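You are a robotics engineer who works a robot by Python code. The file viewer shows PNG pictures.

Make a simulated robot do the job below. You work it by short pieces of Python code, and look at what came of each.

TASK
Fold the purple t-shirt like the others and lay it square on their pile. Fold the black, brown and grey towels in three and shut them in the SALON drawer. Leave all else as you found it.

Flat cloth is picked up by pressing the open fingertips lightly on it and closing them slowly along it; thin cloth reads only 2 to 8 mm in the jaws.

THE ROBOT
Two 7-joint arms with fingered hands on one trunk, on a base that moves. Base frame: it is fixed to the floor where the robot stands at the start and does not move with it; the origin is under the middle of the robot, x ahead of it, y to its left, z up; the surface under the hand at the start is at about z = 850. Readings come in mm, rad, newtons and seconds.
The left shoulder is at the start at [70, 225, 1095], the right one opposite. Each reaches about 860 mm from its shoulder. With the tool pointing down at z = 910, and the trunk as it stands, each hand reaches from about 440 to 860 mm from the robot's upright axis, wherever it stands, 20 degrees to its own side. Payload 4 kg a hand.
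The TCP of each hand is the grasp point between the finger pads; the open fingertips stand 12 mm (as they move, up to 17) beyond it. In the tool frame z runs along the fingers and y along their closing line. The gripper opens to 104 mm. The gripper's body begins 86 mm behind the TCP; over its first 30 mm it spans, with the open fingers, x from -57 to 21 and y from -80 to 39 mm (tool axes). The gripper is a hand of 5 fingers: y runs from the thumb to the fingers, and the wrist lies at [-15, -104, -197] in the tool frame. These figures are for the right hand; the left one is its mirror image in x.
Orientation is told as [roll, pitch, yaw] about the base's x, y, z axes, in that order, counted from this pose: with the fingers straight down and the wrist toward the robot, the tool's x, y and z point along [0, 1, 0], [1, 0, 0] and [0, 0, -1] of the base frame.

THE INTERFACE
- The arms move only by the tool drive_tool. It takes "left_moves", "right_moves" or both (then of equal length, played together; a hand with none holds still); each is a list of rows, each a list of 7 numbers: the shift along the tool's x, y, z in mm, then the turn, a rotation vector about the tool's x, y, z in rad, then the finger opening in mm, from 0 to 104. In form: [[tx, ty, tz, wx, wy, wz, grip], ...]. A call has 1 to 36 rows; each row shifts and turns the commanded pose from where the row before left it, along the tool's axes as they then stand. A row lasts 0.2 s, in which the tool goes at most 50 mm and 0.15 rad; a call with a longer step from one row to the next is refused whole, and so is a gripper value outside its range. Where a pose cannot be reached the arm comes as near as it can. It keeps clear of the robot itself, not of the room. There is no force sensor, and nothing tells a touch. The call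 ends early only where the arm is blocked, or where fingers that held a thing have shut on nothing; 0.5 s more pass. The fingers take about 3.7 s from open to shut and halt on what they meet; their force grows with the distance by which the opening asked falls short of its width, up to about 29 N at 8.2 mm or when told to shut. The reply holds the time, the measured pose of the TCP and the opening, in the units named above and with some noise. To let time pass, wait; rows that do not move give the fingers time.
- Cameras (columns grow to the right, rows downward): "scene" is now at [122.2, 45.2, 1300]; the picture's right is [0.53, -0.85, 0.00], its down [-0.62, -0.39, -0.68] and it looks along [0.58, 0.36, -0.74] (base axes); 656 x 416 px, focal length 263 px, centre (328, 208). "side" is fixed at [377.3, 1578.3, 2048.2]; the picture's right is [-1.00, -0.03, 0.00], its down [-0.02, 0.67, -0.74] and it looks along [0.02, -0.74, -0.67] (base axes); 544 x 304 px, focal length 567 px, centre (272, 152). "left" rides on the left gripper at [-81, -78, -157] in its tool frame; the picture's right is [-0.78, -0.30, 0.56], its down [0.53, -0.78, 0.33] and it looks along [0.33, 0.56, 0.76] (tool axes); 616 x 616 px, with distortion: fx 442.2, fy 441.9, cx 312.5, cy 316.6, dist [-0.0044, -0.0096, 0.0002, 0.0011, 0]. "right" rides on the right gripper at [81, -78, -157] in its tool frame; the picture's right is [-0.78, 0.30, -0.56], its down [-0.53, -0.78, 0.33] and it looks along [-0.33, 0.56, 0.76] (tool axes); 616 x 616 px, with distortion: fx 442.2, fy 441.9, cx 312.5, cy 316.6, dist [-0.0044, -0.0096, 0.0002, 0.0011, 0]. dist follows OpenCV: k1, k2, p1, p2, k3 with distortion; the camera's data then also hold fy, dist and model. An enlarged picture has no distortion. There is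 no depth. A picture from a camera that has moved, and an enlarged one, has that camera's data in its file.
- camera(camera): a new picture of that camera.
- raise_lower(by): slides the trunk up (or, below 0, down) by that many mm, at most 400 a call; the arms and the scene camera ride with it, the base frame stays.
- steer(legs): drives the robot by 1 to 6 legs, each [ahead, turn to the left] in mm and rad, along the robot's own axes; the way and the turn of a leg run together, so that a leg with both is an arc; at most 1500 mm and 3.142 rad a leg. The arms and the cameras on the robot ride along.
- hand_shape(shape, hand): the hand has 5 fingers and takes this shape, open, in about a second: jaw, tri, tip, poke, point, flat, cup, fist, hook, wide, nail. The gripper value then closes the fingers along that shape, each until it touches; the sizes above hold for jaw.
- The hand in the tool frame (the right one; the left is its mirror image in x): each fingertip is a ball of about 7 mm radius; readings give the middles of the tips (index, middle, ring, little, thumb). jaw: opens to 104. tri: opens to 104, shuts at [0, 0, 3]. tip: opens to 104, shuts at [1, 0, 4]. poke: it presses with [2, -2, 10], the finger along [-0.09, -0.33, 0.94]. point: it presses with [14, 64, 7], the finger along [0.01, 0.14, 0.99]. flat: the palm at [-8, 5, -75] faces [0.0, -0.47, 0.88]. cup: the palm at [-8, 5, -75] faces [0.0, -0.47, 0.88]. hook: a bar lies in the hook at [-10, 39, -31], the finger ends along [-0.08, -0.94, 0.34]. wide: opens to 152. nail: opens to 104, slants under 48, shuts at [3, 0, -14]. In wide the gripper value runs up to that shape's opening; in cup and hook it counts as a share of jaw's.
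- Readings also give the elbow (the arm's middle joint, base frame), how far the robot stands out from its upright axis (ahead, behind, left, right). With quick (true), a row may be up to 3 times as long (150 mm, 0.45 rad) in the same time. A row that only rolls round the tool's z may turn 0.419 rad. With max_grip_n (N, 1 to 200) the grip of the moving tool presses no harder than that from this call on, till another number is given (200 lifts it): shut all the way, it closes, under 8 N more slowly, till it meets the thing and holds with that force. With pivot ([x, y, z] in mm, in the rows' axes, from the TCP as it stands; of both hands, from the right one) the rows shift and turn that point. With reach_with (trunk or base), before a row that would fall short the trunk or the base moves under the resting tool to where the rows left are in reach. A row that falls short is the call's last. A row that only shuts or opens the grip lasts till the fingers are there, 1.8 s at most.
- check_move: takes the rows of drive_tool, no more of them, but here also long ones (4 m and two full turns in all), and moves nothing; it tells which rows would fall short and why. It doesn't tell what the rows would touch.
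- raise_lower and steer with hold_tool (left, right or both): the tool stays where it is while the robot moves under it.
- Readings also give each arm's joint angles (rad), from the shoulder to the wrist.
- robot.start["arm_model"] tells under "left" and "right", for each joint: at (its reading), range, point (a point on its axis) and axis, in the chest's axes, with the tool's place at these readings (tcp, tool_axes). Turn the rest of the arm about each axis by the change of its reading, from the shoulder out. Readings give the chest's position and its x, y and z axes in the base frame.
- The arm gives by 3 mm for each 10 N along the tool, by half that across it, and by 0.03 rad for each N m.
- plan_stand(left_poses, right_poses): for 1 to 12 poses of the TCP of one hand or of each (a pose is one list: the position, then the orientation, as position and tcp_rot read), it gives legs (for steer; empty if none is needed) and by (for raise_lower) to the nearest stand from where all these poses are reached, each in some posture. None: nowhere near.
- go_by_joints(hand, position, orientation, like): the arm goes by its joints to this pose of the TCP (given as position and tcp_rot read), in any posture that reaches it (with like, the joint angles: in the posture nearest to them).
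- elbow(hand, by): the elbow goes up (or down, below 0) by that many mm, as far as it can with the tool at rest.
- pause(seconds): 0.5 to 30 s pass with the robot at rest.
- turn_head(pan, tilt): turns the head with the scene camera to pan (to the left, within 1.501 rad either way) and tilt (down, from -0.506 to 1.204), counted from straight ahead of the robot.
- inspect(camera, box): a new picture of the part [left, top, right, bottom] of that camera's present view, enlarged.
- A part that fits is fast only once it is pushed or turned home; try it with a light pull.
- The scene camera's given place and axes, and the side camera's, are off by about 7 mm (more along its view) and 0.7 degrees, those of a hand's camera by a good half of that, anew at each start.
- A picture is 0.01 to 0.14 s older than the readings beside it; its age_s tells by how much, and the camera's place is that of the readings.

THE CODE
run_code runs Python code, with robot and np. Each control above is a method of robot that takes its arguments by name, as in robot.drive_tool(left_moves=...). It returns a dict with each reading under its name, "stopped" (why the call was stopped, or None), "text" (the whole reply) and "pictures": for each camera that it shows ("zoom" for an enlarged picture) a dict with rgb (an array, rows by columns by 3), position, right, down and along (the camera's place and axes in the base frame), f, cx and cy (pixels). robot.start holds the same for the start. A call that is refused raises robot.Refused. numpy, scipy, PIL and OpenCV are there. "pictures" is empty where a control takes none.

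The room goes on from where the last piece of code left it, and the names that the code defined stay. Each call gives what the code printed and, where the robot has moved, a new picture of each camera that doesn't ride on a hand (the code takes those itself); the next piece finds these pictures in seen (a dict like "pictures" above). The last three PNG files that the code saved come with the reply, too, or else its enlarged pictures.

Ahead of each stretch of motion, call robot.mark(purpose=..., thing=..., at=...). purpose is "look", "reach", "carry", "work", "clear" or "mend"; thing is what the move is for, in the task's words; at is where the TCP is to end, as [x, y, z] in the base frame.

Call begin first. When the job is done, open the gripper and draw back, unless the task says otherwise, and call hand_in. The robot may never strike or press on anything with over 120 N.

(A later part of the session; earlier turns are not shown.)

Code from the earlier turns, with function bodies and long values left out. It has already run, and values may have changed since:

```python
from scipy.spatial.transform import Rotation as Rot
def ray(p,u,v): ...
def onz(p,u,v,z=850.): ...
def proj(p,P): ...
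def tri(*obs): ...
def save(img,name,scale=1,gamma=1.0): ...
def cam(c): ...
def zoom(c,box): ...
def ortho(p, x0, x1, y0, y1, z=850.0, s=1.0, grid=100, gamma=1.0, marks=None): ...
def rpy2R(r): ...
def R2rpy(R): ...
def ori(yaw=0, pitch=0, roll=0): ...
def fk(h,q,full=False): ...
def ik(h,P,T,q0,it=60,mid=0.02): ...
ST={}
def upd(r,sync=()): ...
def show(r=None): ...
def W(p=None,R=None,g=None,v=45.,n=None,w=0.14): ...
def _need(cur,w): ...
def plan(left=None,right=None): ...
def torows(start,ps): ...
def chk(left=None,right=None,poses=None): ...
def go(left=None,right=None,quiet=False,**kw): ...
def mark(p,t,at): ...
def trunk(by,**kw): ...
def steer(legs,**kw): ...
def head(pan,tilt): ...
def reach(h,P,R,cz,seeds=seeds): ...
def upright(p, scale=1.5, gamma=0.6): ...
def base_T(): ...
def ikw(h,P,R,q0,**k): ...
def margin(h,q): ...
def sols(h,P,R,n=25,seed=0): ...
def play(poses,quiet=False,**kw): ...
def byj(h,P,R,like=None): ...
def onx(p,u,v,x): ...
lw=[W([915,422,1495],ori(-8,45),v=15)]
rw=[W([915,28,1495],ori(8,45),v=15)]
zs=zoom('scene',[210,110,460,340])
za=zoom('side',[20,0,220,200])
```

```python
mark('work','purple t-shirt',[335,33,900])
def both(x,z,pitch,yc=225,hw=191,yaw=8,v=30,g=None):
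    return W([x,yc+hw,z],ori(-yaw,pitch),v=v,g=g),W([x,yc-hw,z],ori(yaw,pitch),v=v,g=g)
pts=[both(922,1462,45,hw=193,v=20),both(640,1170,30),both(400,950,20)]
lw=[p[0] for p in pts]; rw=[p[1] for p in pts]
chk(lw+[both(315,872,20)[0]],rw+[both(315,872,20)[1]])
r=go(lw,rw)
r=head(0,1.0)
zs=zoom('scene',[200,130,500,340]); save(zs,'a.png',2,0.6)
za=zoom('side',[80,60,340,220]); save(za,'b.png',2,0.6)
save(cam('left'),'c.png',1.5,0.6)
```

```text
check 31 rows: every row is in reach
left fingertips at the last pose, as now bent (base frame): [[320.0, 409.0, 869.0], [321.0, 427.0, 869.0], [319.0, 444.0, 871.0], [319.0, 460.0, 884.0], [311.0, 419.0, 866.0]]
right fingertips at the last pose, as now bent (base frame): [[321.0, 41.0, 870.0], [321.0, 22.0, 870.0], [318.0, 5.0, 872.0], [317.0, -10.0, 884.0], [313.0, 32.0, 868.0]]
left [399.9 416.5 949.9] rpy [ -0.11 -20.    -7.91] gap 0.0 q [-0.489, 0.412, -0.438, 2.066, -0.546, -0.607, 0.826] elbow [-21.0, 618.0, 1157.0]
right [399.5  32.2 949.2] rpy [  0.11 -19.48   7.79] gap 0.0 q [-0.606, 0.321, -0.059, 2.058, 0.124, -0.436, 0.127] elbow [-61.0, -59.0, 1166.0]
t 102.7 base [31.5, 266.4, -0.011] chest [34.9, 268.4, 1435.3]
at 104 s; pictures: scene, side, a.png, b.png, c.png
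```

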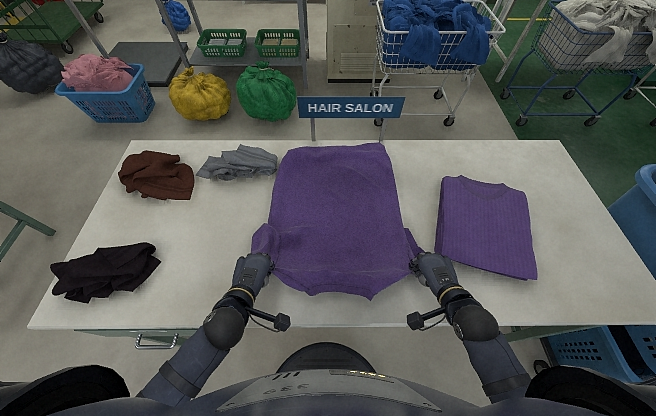

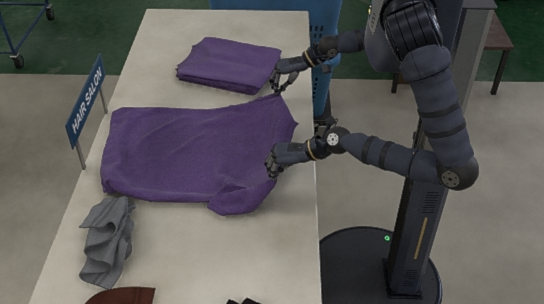

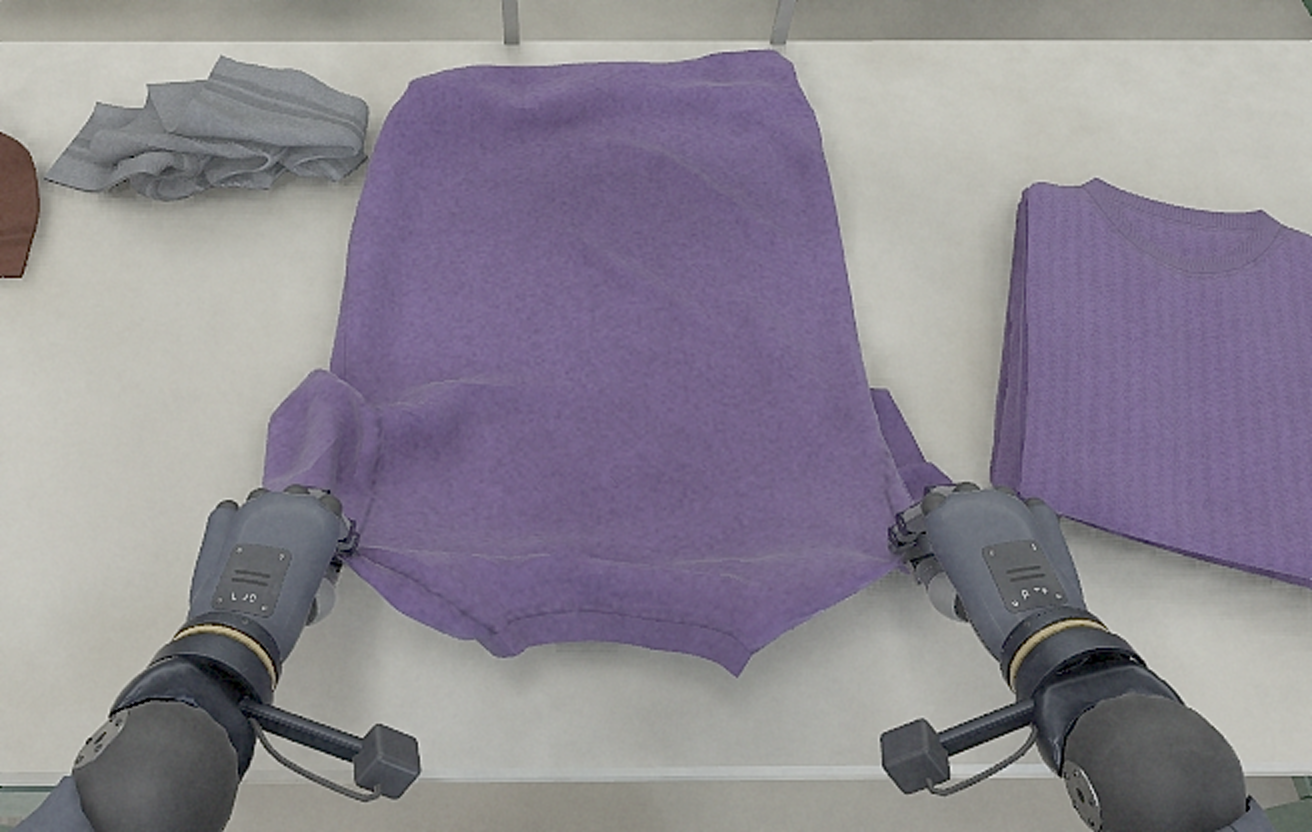

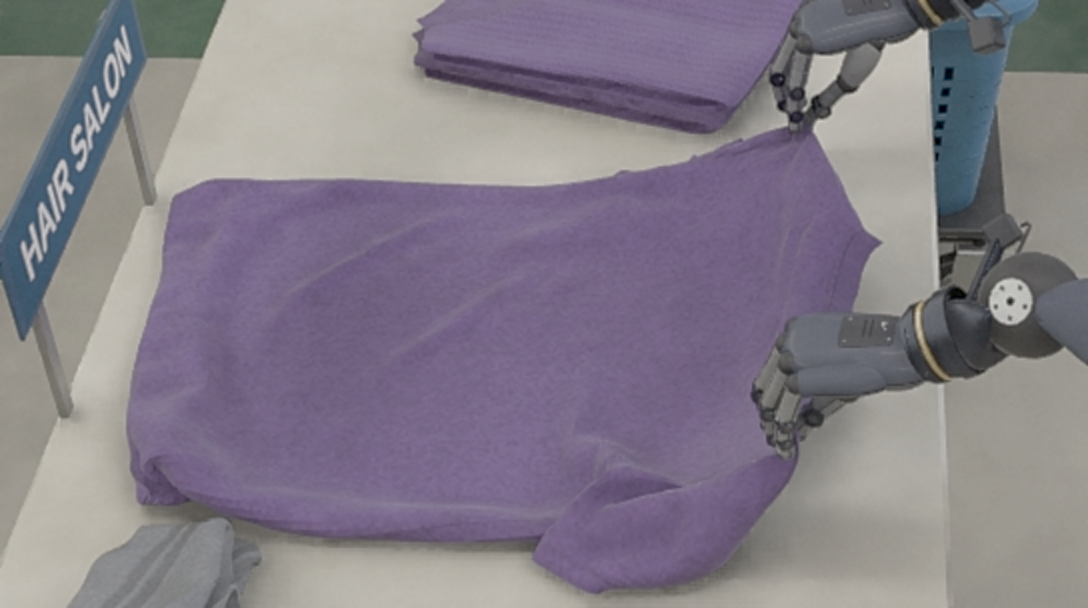

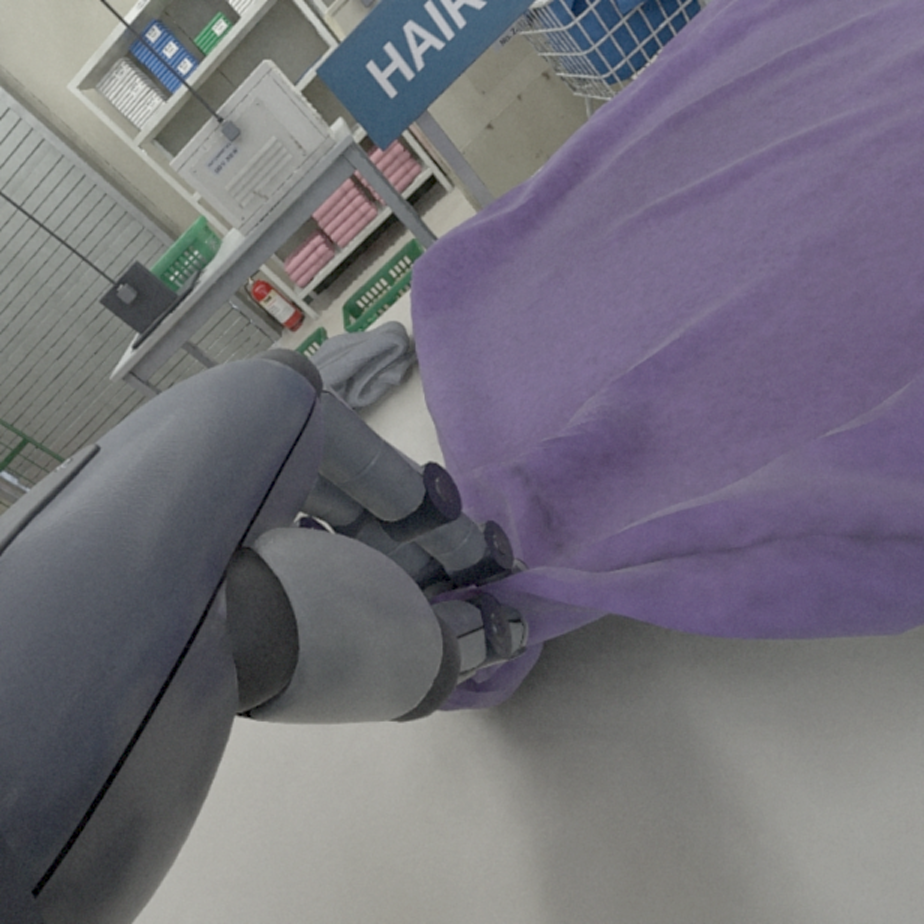

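```python
pts=[both(352,895,15,hw=193,v=20),both(335,872,10,hw=194,v=12)]
r=go([p[0] for p in pts],[p[1] for p in pts])
zs=zoom('scene',[200,130,500,340]); save(zs,'a.png',2,0.6)
za=zoom('side',[80,60,340,220]); save(za,'b.png',2,0.6)
save(ortho(zs,230,1000,-150,600,z=856,s=1.3,grid=50,gamma=0.6),'c.png')
```

```text
left [335.4 420.2 872.2] rpy [ 0.17 -9.91 -8.19] gap 0.0 q [-0.55, 0.394, -0.464, 1.918, -0.557, -0.578, 0.85] elbow [-39.0, 613.0, 1164.0]
right [334.7  29.5 871.8] rpy [-0.23 -9.8   7.91] gap 0.0 q [-0.665, 0.298, -0.089, 1.911, 0.099, -0.4, 0.11] elbow [-78.0, -51.0, 1175.0]
t 106.5 base [31.5, 266.4, -0.011] chest [34.1, 268.2, 1435.6]
at 107 s; pictures: scene, side, a.png, b.png, c.png
```

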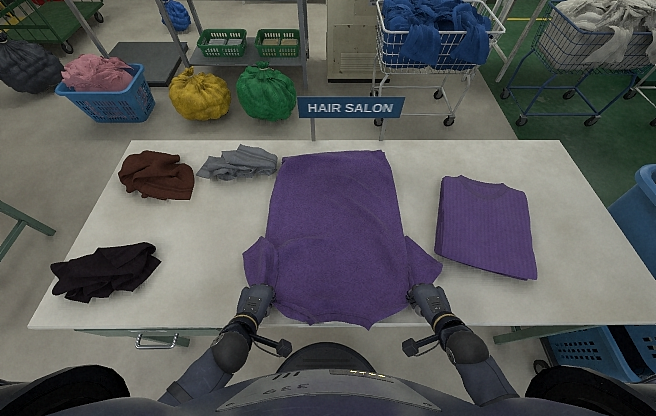

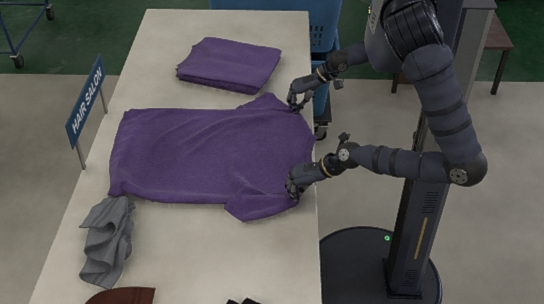

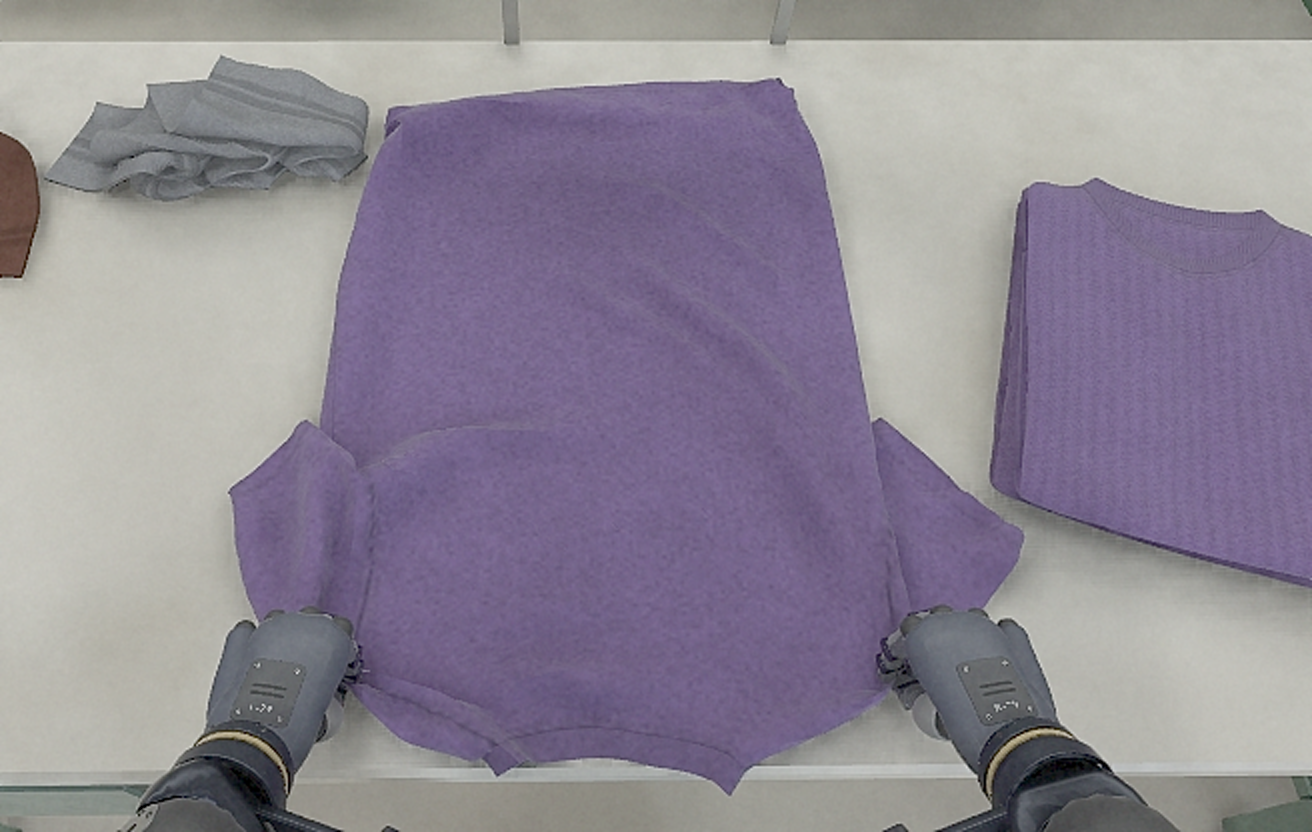

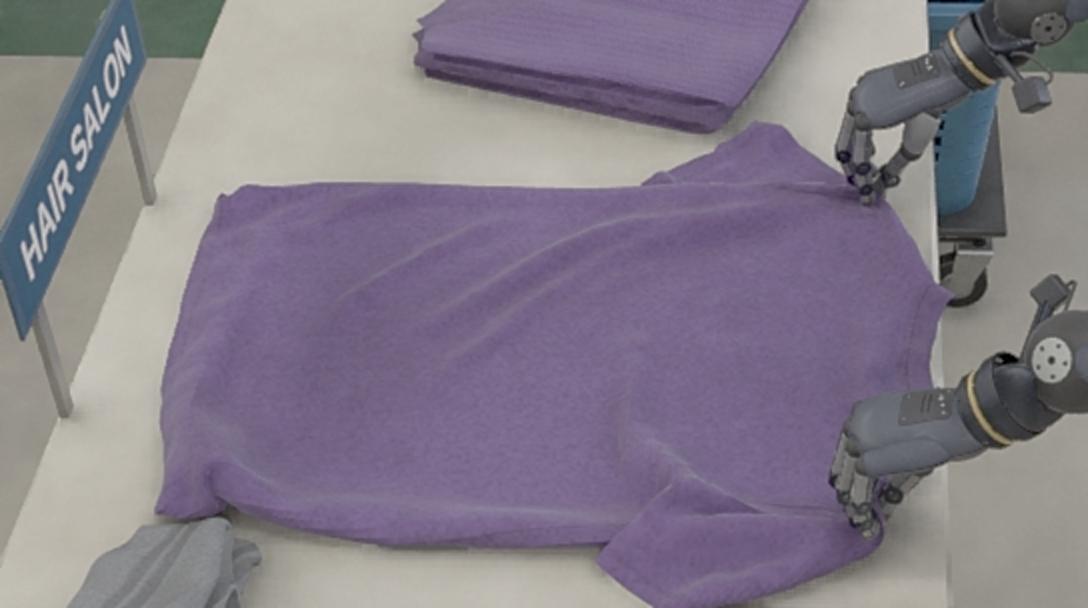

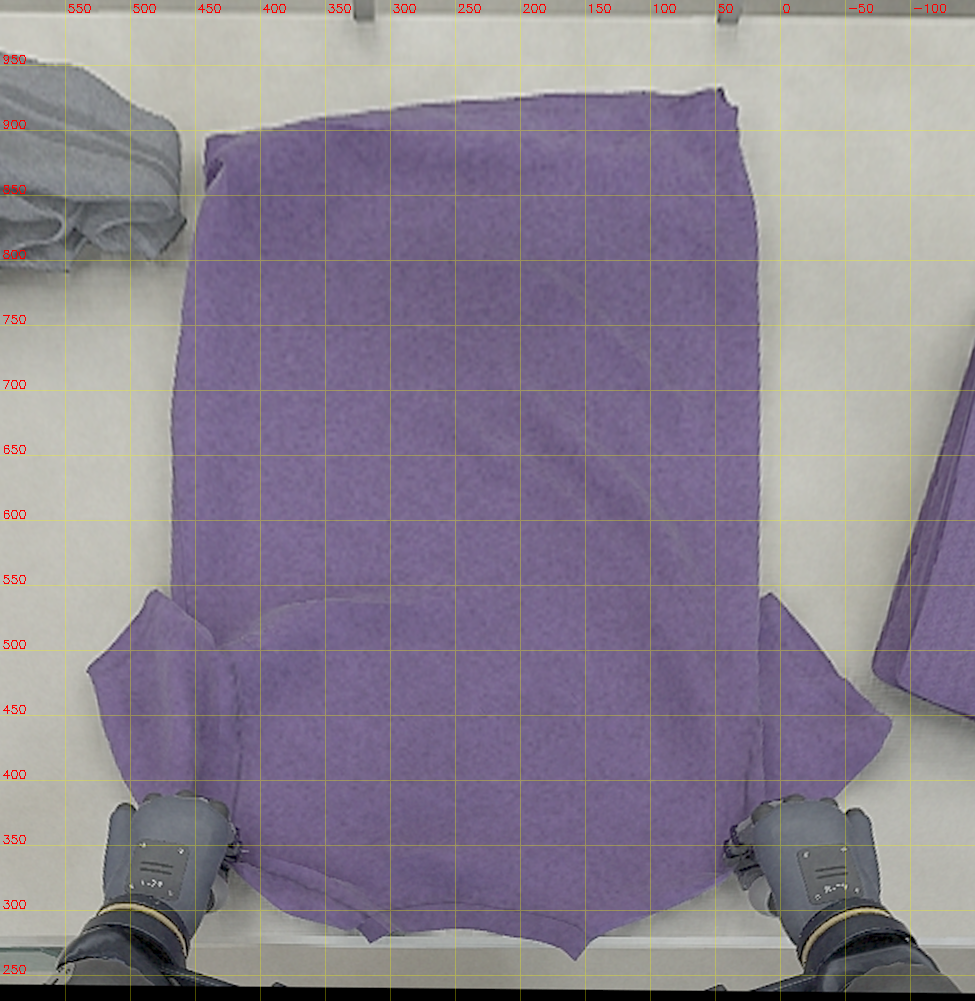

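```python
mark('clear','purple t-shirt',[400,30,1000])
r=go([W(g=30,n=1),W([335,424,905],ori(-8,8),g=36,v=18),W([430,470,1010],ori(-15,0),g=40)],[W(g=30,n=1),W([335,26,905],ori(8,8),g=36,v=18),W([430,30,1010],ori(25,0),g=40)])
zs=zoom('scene',[200,130,500,340]); save(zs,'a.png',2,0.6)
Lc=cam('left'); save(Lc,'b.png',1.5,0.6)
za=zoom('side',[90,150,210,230]); save(za,'c.png',2,0.6)
```

```text
left [ 429.7  471.  1010.6] rpy [  0.    0.  -14.9] gap 39.8 q [-0.11, 0.768, -0.461, 2.215, 0.288, -1.112, 0.552] elbow [99.0, 716.0, 1192.0]
right [ 430.2   28.9 1009.5] rpy [-0.11  0.29 24.92] gap 37.6 q [-0.215, 0.675, -0.185, 2.152, 0.572, -1.082, 0.049] elbow [64.0, -160.0, 1177.0]
t 109.8 base [31.5, 266.4, -0.011] chest [33.2, 268.2, 1435.4]
at 110 s; pictures: scene, side, a.png, b.png, c.png
```

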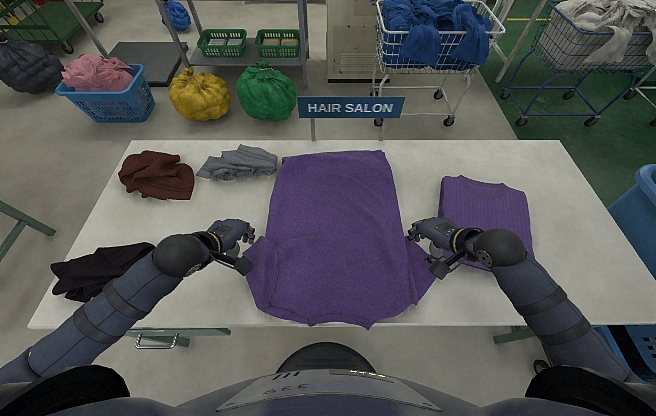

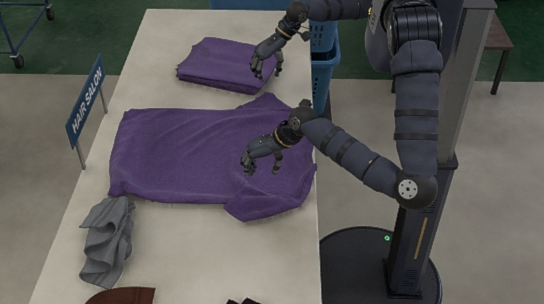

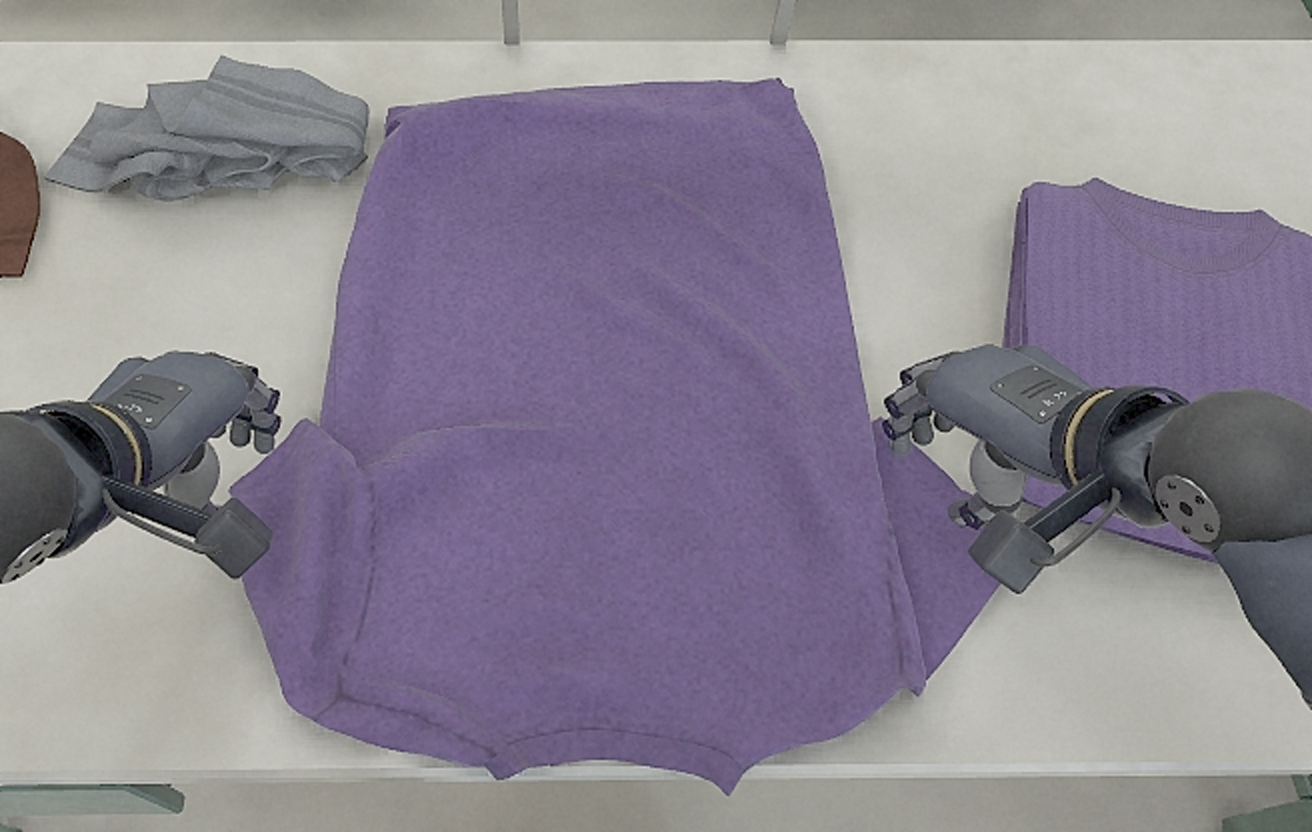

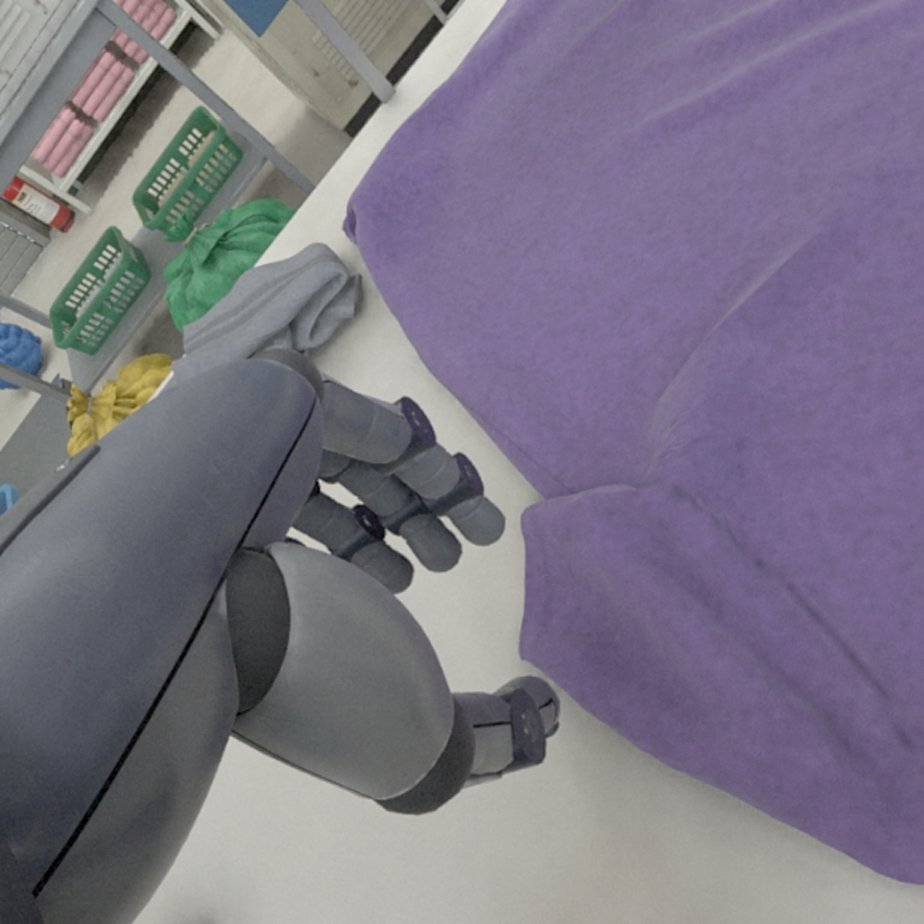

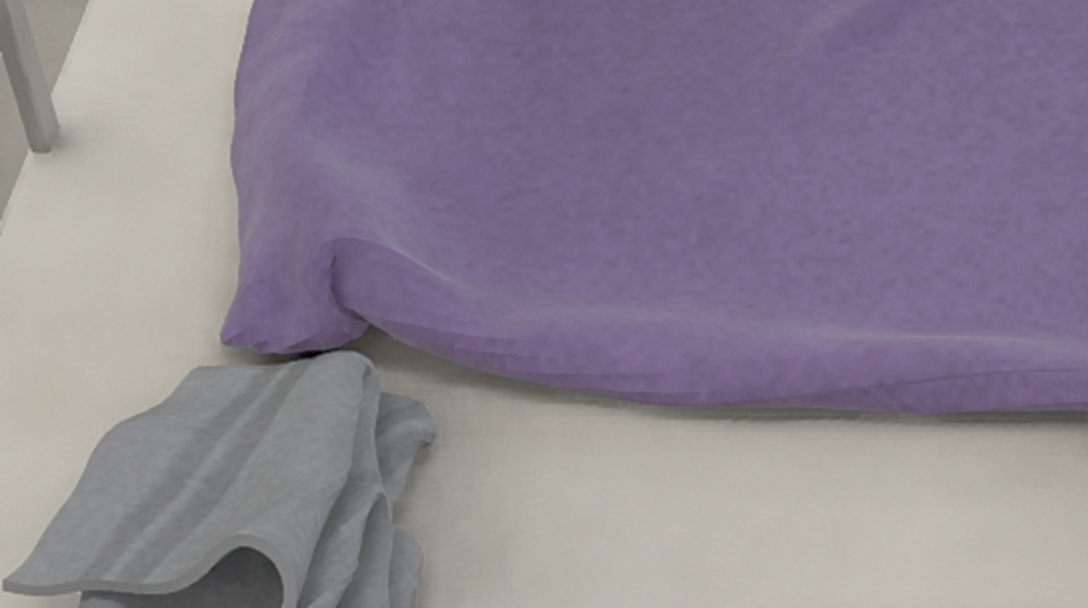

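```python
SH=zs
save(ortho(zs,230,1000,-150,600,z=856,s=1.3,grid=50,gamma=0.6),'c.png')
def orr(yaw=0,pitch=0,lean=0):
    # yaw, pitch as in ori; lean: extra turn about the closing line (tool y), deg
    return ori(yaw,pitch)@Rot.from_rotvec([0,np.radians(lean),0]).as_matrix()
def ikb(h,P,R,bx,cz,by=268,hd=0.,q0=None):
    A=Rot.from_euler('z',hd).as_matrix(); c=np.array([bx,by,cz])
    best=None
    sd=[q0] if q0 is not None else []
    sd+=[[0.3,0.6,-0.4,1.6,0.8,-1.0,0.],[0.9,0.5,-1.0,1.0,0.8,-0.8,0.],[0.0,1.1,-0.5,2.0,1.2,-1.2,-0.5]]
    for s in sd:
        q,e,a=ik(h,A.T@(np.array(P,float)-c),A.T@R,s)
        if e<2 and a<0.02: return q,(A@fk(h,q,True)[2][3]+c).round()
    return None
print('z of tool for lean +20, left yaw -60',orr(-60,0,20)[:,2])
for bx in(100,150):
  for cz in(1150,1250):
    print('== bx',bx,'cz',cz)
    for nm,h,P,R in [('Lfar a','left',[865,432,862],orr(0)),('Lfar b','left',[865,290,875],orr(0)),('Lfar45 a','left',[865,432,862],orr(-45,0,15)),
                     ('Rnear a','right',[450,505,862],orr(90)),('Rnear b','right',[450,240,875],orr(90)),('Rnear60 a','right',[450,505,862],orr(60)),
                     ('Rfar a','right',[890,40,862],orr(0)),('Rfar b','right',[890,180,875],orr(0)),('Lnear a','left',[440,-50,862],orr(-90)),('Lnear b','left',[440,260,875],orr(-90))]:
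        print(nm,ikb(h,P,R,bx,cz))
```

```text
z of tool for lean +20, left yaw -60 [ 0.3   0.17 -0.94]
== bx 100 cz 1150
Lfar a (array([ 1.07,  0.15, -0.56,  0.85,  0.37, -1.18,  0.33]), array([ 466.,  531., 1008.]))
Lfar b (array([ 1.2 , -0.14, -0.63,  0.58,  0.24, -1.13,  0.51]), array([ 479.,  434., 1048.]))
Lfar45 a (array([ 1.11,  0.24, -0.69,  0.82,  0.83, -1.06, -0.59]), array([ 467.,  558., 1020.]))
Rnear a (array([ 0.82, -0.18, -1.15,  1.61,  0.84, -1.39, -0.13]), array([409., 121., 936.]))
Rnear b (array([ 0.63,  0.53, -0.81,  2.23,  1.19, -1.5 , -0.31]), array([ 353., -113.,  923.]))
Rnear60 a (array([ 0.7 , -0.23, -1.18,  1.73,  0.4 , -1.52,  0.39]), array([380., 135., 912.]))
Rfar a (array([ 1.17,  0.18, -0.53,  0.61,  0.47, -1.05,  0.16]), array([ 477.,   -7., 1039.]))
Rfar b (array([ 1.26, -0.07, -0.6 ,  0.46,  0.32, -1.04,  0.37]), array([ 487.,   77., 1064.]))
Lnear a (array([ 1.13, -0.34, -1.44,  1.32,  1.07, -1.07,  0.03]), array([ 446.,  363., 1022.]))
Lnear b (array([ 0.7 ,  0.46, -0.92,  2.22,  1.13, -1.47, -0.21]), array([373., 626., 926.]))
== bx 100 cz 1250
Lfar a (array([ 1.  ,  0.08, -0.55,  0.62,  0.32, -0.91,  0.3 ]), array([ 457.,  510., 1087.]))
Lfar b None
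Lfar45 a (array([ 1.05,  0.15, -0.69,  0.56,  0.87, -0.82, -0.76]), array([ 462.,  531., 1100.]))
Rnear a (array([ 0.64, -0.16, -1.18,  1.47,  0.73, -1.22, -0.3 ]), array([368., 112., 995.]))
Rnear b (array([ 0.42,  0.55, -0.86,  2.09,  1.03, -1.32, -0.52]), array([ 301., -116.,  991.]))
Rnear60 a (array([ 0.47, -0.19, -1.17,  1.59,  0.23, -1.3 ,  0.24]), array([322., 123., 968.]))
Rfar a None
Rfar b None
Lnear a (array([ 0.82, -0.36, -1.39,  1.17,  0.86, -1.02, -0.18]), array([ 394.,  359., 1047.]))
Lnear b (array([ 0.44,  0.45, -0.92,  2.08,  0.95, -1.34, -0.45]), array([310., 623., 980.]))
== bx 150 cz 1150
Lfar a (array([ 0.92,  0.24, -0.56,  1.2 ,  0.36, -1.33,  0.42]), array([487., 562., 967.]))
Lfar b (array([ 1.01, -0.04, -0.65,  1.03,  0.19, -1.35,  0.58]), array([508., 466., 990.]))
Lfar45 a (array([ 0.96,  0.36, -0.68,  1.19,  0.78, -1.16, -0.43]), array([486., 597., 984.]))
Rnear a (array([ 0.74, -0.19, -1.2 ,  1.74,  0.75, -1.45, -0.03]), array([441., 125., 918.]))
Rnear b (array([ 0.56,  0.55, -0.83,  2.39,  1.12, -1.52, -0.21]), array([ 384., -118.,  912.]))
Rnear60 a (array([ 0.63, -0.25, -1.25,  1.84,  0.31, -1.6 ,  0.46]), array([410., 142., 898.]))
Rfar a (array([ 0.97,  0.31, -0.52,  1.06,  0.45, -1.24,  0.28]), array([492., -47., 986.]))
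Rfar b (array([ 1.04,  0.06, -0.61,  0.98,  0.28, -1.29,  0.48]), array([513.,  35., 998.]))
Lnear a (array([ 1.08, -0.36, -1.47,  1.45,  0.96, -1.13,  0.18]), array([ 487.,  359., 1009.]))
Lnear b (array([ 0.58,  0.43, -0.91,  2.37,  1.02, -1.55, -0.13]), array([398., 617., 901.]))
== bx 150 cz 1250
Lfar a (array([ 0.8 ,  0.19, -0.54,  1.05,  0.27, -1.1 ,  0.4 ]), array([ 466.,  545., 1036.]))
Lfar b (array([ 0.9 , -0.08, -0.63,  0.86,  0.1 , -1.11,  0.59]), array([ 488.,  454., 1060.]))
Lfar45 a (array([ 0.86,  0.31, -0.7 ,  1.02,  0.76, -0.94, -0.52]), array([ 471.,  581., 1054.]))
Rnear a (array([ 0.55, -0.15, -1.23,  1.61,  0.63, -1.26, -0.2 ]), array([394., 109., 977.]))
Rnear b (array([ 0.33,  0.59, -0.88,  2.24,  0.94, -1.32, -0.44]), array([ 323., -127.,  985.]))
Rnear60 a (array([ 0.38, -0.19, -1.24,  1.7 ,  0.13, -1.36,  0.3 ]), array([344., 122., 954.]))
Rfar a (array([ 0.88,  0.25, -0.51,  0.88,  0.39, -1.  ,  0.25]), array([ 479.,  -29., 1058.]))
Rfar b (array([ 0.94,  0.01, -0.6 ,  0.8 ,  0.2 , -1.05,  0.47]), array([ 497.,   51., 1069.]))
Lnear a (array([ 0.71, -0.35, -1.4 ,  1.31,  0.7 , -1.09, -0.08]), array([ 421.,  361., 1023.]))
Lnear b (array([ 0.38,  0.5 , -1.  ,  2.22,  0.85, -1.32, -0.34]), array([341., 638., 979.]))
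at 110 s; pictures: c.png
```

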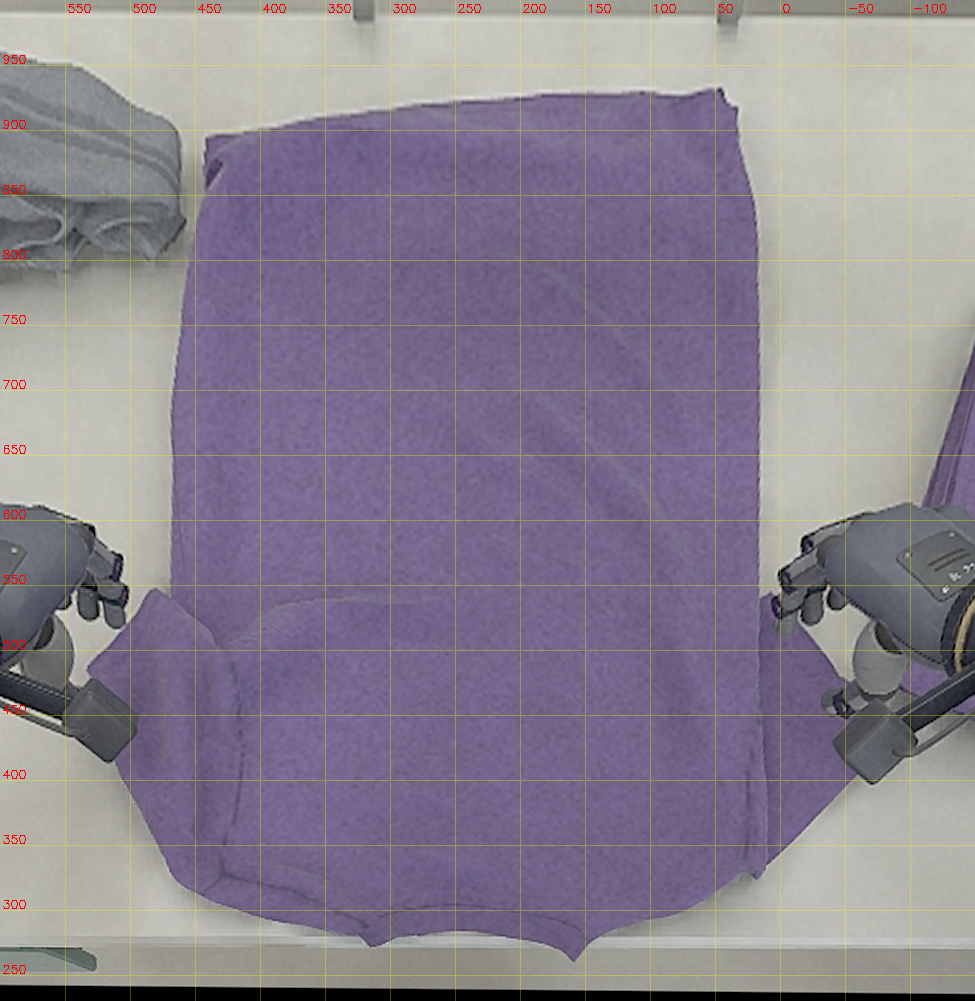

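```python
def ony(p,u,v,y):
    o,d=ray(p,u,v); return o+d*(y-o[1])/d[1]
zc=zoom('side',[330,0,520,130]); save(zc,'a.png',2,0.6)
for bx in(130,160):
  for cz in(1180,1250):
    print('== bx',bx,'cz',cz)
    for nm,h,P,R,hd in [('Rfar a','right',[865,432,862],orr(30),.35),('Rfar a45','right',[865,432,862],orr(45),.35),('Rfar b','right',[865,290,875],orr(30),.35),
                     ('Lnear a','left',[450,505,862],orr(-70),.35),('Lnear b','left',[450,240,875],orr(-70),.35),
                     ('Lfar a','left',[890,40,862],orr(-30),-.45),('Lfar b','left',[890,180,875],orr(-30),-.45),('Rnear a','right',[440,-50,862],orr(70),-.45),('Rnear b','right',[440,260,875],orr(70),-.45)]:
        print(nm,ikb(h,P,R,bx,cz,hd=hd))
```

```text
== bx 130 cz 1180
Rfar a (array([ 1.02,  0.09, -0.61,  0.88,  0.41, -1.12,  0.25]), array([ 550.,  164., 1020.]))
Rfar a45 (array([ 1.05,  0.12, -0.63,  0.81,  0.65, -1.07, -0.09]), array([ 558.,  156., 1031.]))
Rfar b (array([ 0.84,  0.41, -0.51,  1.27,  0.58, -1.25,  0.15]), array([541.,  48., 989.]))
Lnear a (array([ 0.5 ,  0.75, -0.68,  2.12,  1.33, -1.38, -0.63]), array([168., 752., 969.]))
Lnear b (array([ 0.67,  0.11, -1.17,  2.06,  0.8 , -1.46, -0.04]), array([311., 591., 926.]))
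Lfar a (array([ 1.15,  0.02, -0.58,  0.55,  0.4 , -0.99,  0.24]), array([ 567.,  303., 1061.]))
Lfar b (array([ 0.9 ,  0.38, -0.5 ,  1.13,  0.53, -1.22,  0.19]), array([ 569.,  432., 1001.]))
Rnear a (array([ 0.56,  0.78, -0.65,  1.95,  1.48, -1.44, -0.87]), array([ 127., -229.,  983.]))
Rnear b (array([ 0.69,  0.13, -1.18,  2.07,  0.88, -1.45, -0.12]), array([278., -81., 930.]))
== bx 130 cz 1250
Rfar a (array([ 0.97,  0.04, -0.61,  0.71,  0.38, -0.94,  0.22]), array([ 538.,  175., 1077.]))
Rfar a45 (array([ 1.01,  0.06, -0.63,  0.62,  0.66, -0.89, -0.18]), array([ 547.,  171., 1090.]))
Rfar b (array([ 0.76,  0.37, -0.51,  1.15,  0.55, -1.09,  0.11]), array([ 525.,   54., 1038.]))
Lnear a (array([ 0.39,  0.74, -0.73,  2.  ,  1.25, -1.26, -0.77]), array([ 149.,  739., 1021.]))
Lnear b (array([ 0.47,  0.12, -1.15,  1.96,  0.68, -1.37, -0.22]), array([259., 578., 960.]))
Lfar a None
Lfar b (array([ 0.83,  0.34, -0.5 ,  1.01,  0.5 , -1.05,  0.15]), array([ 554.,  425., 1051.]))
Rnear a (array([ 0.47,  0.75, -0.7 ,  1.84,  1.4 , -1.33, -1.01]), array([ 115., -214., 1034.]))
Rnear b (array([ 0.48,  0.14, -1.15,  1.97,  0.75, -1.38, -0.31]), array([226., -61., 962.]))
== bx 160 cz 1180
Rfar a (array([ 0.93,  0.12, -0.63,  1.07,  0.38, -1.21,  0.32]), array([570., 148., 998.]))
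Rfar a45 (array([ 0.97,  0.16, -0.64,  1.02,  0.61, -1.15,  0.01]), array([ 579.,  138., 1007.]))
Rfar b (array([ 0.77,  0.44, -0.5 ,  1.42,  0.56, -1.31,  0.22]), array([558.,  33., 975.]))
Lnear a (array([ 0.42,  0.82, -0.64,  2.21,  1.33, -1.36, -0.61]), array([171., 760., 973.]))
Lnear b (array([ 0.65,  0.13, -1.21,  2.15,  0.76, -1.48,  0.03]), array([331., 597., 921.]))
Lfar a (array([ 1.04,  0.07, -0.6 ,  0.82,  0.35, -1.12,  0.33]), array([ 590.,  325., 1026.]))
Lfar b (array([ 0.83,  0.41, -0.49,  1.29,  0.51, -1.28,  0.26]), array([588., 447., 985.]))
Rnear a (array([ 0.48,  0.86, -0.61,  2.04,  1.5 , -1.41, -0.86]), array([ 127., -235.,  989.]))
Rnear b (array([ 0.65,  0.16, -1.2 ,  2.17,  0.84, -1.48, -0.06]), array([294., -85., 922.]))
== bx 160 cz 1250
Rfar a (array([ 0.87,  0.08, -0.62,  0.93,  0.33, -1.04,  0.3 ]), array([ 555.,  155., 1049.]))
Rfar a45 (array([ 0.91,  0.12, -0.65,  0.87,  0.6 , -0.98, -0.05]), array([ 565.,  146., 1060.]))
Rfar b (array([ 0.68,  0.41, -0.51,  1.32,  0.51, -1.15,  0.19]), array([ 539.,   37., 1023.]))
Lnear a (array([ 0.31,  0.8 , -0.71,  2.1 ,  1.24, -1.23, -0.75]), array([ 152.,  747., 1027.]))
Lnear b (array([ 0.46,  0.17, -1.21,  2.05,  0.64, -1.36, -0.15]), array([278., 591., 959.]))
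Lfar a (array([ 0.99,  0.03, -0.59,  0.64,  0.31, -0.92,  0.31]), array([ 577.,  313., 1084.]))
Lfar b (array([ 0.74,  0.37, -0.49,  1.19,  0.46, -1.12,  0.23]), array([ 570.,  443., 1033.]))
Rnear a (array([ 0.39,  0.82, -0.67,  1.93,  1.41, -1.3 , -1.  ]), array([ 116., -220., 1040.]))
Rnear b (array([ 0.47,  0.2 , -1.21,  2.06,  0.72, -1.36, -0.24]), array([243., -75., 961.]))
at 110 s; pictures: a.png
```

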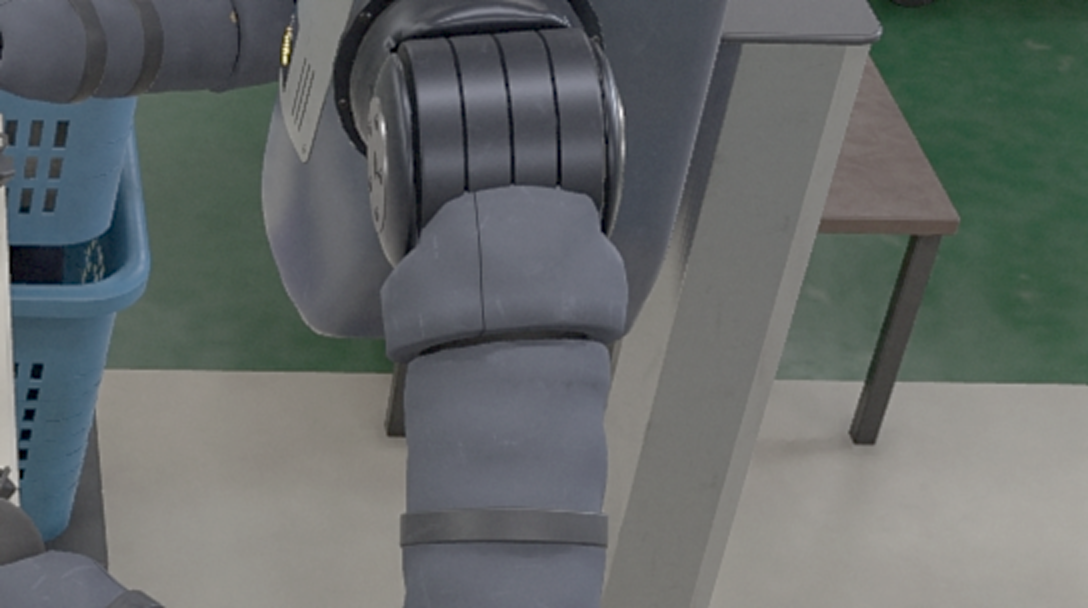

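```python
print('chest bottom',ony(zc,330/2,335/2,370),ony(zc,265/2,200/2,330))
def ride(P,R,bx,by,hd,cz):
    # pose to take now so that, after base and trunk have moved to (bx,by,hd,cz), the tool is at P,R
    x,y,h0=ST['robot x, y, heading']; A=Rot.from_euler('z',h0-hd).as_matrix()
    return A@(np.array(P,float)-[bx,by,cz])+[x,y,ST['chest position'][2]],A@R
Pl,Rl=ride([450,505,960],ori(-70),160,265,.35,1260); Pr,Rr=ride([850,410,965],ori(30),160,265,.35,1260)
print(Pl,Pr)
lw=[W(Pl,Rl,g=32)]; rw=[W(Pr,Rr,g=36)]
chk(lw,rw)
mark('reach','purple t-shirt left side',[850,410,965])
r=go(lw,rw)
r=steer([[128,0],[0,0.36]])
```

```text
chest bottom [ 138.91  370.   1244.45] [ 176.49  330.   1303.25]
[ 387.58  388.5  1135.4 ] [ 728.24  158.34 1140.4 ]
check 10 rows: every row is in reach
left fingertips at the last pose, as now bent (base frame): [[381.0, 362.0, 1131.0], [398.0, 362.0, 1131.0], [415.0, 362.0, 1134.0], [430.0, 360.0, 1147.0], [388.0, 417.0, 1132.0]]
right fingertips at the last pose, as now bent (base frame): [[755.0, 167.0, 1134.0], [758.0, 150.0, 1134.0], [760.0, 134.0, 1138.0], [765.0, 119.0, 1150.0], [702.0, 152.0, 1135.0]]
left [ 387.7  389.6 1135. ] rpy [  0.29  -0.17 -90.58] gap 33.4 q [0.515, 0.887, -0.717, 2.243, 1.393, -1.307, -0.567] elbow [229.0, 739.0, 1253.0]
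right [ 729.6  155.8 1136.9] rpy [-0.11  0.4   9.28] gap 34.6 q [0.89, 0.188, -0.6, 1.241, 0.396, -1.319, 0.335] elbow [366.0, -10.0, 1244.0]
t 113.0 base [31.5, 266.4, -0.011] chest [33.9, 268.6, 1435.8]
left [ 452.2  504.4 1134.8] rpy [  0.11  -0.11 -70.19] gap 33.4 q [0.517, 0.885, -0.717, 2.241, 1.393, -1.311, -0.567] elbow [182.0, 776.0, 1253.0]
right [ 853.5  404.5 1137.2] rpy [-0.11  0.4  29.68] gap 34.6 q [0.89, 0.188, -0.6, 1.244, 0.394, -1.321, 0.337] elbow [570.0, 122.0, 1243.0]
t 116.0 base [162.5, 263.3, 0.346] chest [162.7, 267.7, 1435.8]
at 116 s; pictures: scene, side
```

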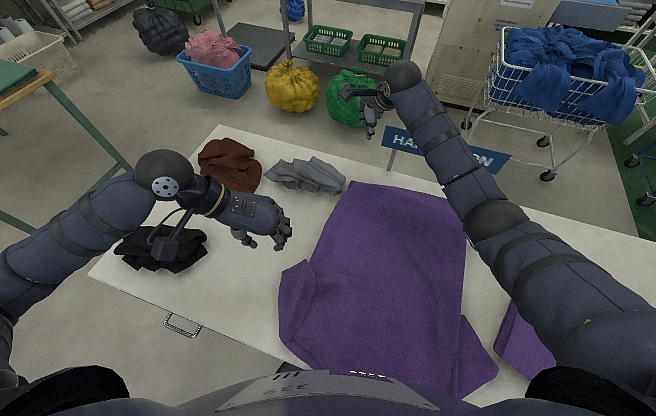

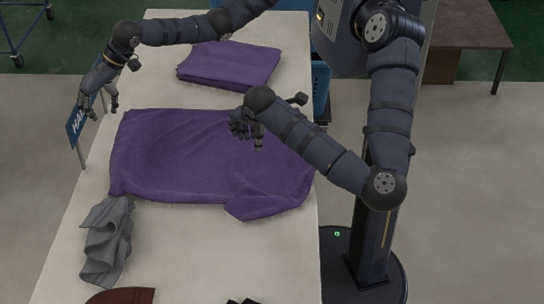

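```python
r=trunk(-175)
Lc=cam('left'); Rc=cam('right'); save(Lc,'a.png',1.5,0.6); save(Rc,'b.png',1.5,0.6)
zs=zoom('scene',[250,100,450,260]); save(zs,'c.png',2,0.6)
```

```text
left [451.5 504.3 960.9] rpy [  0.23  -0.11 -70.19] gap 33.4 q [0.517, 0.883, -0.714, 2.241, 1.395, -1.312, -0.567] elbow [181.0, 776.0, 1078.0]
right [853.2 404.2 963.8] rpy [-0.11  0.4  29.68] gap 34.6 q [0.892, 0.187, -0.599, 1.244, 0.394, -1.323, 0.335] elbow [570.0, 122.1, 1069.0]
t 118.7 base [162.5, 263.3, 0.346] chest [162.0, 267.1, 1261.0]
at 119 s; pictures: scene, side, a.png, b.png, c.png
```

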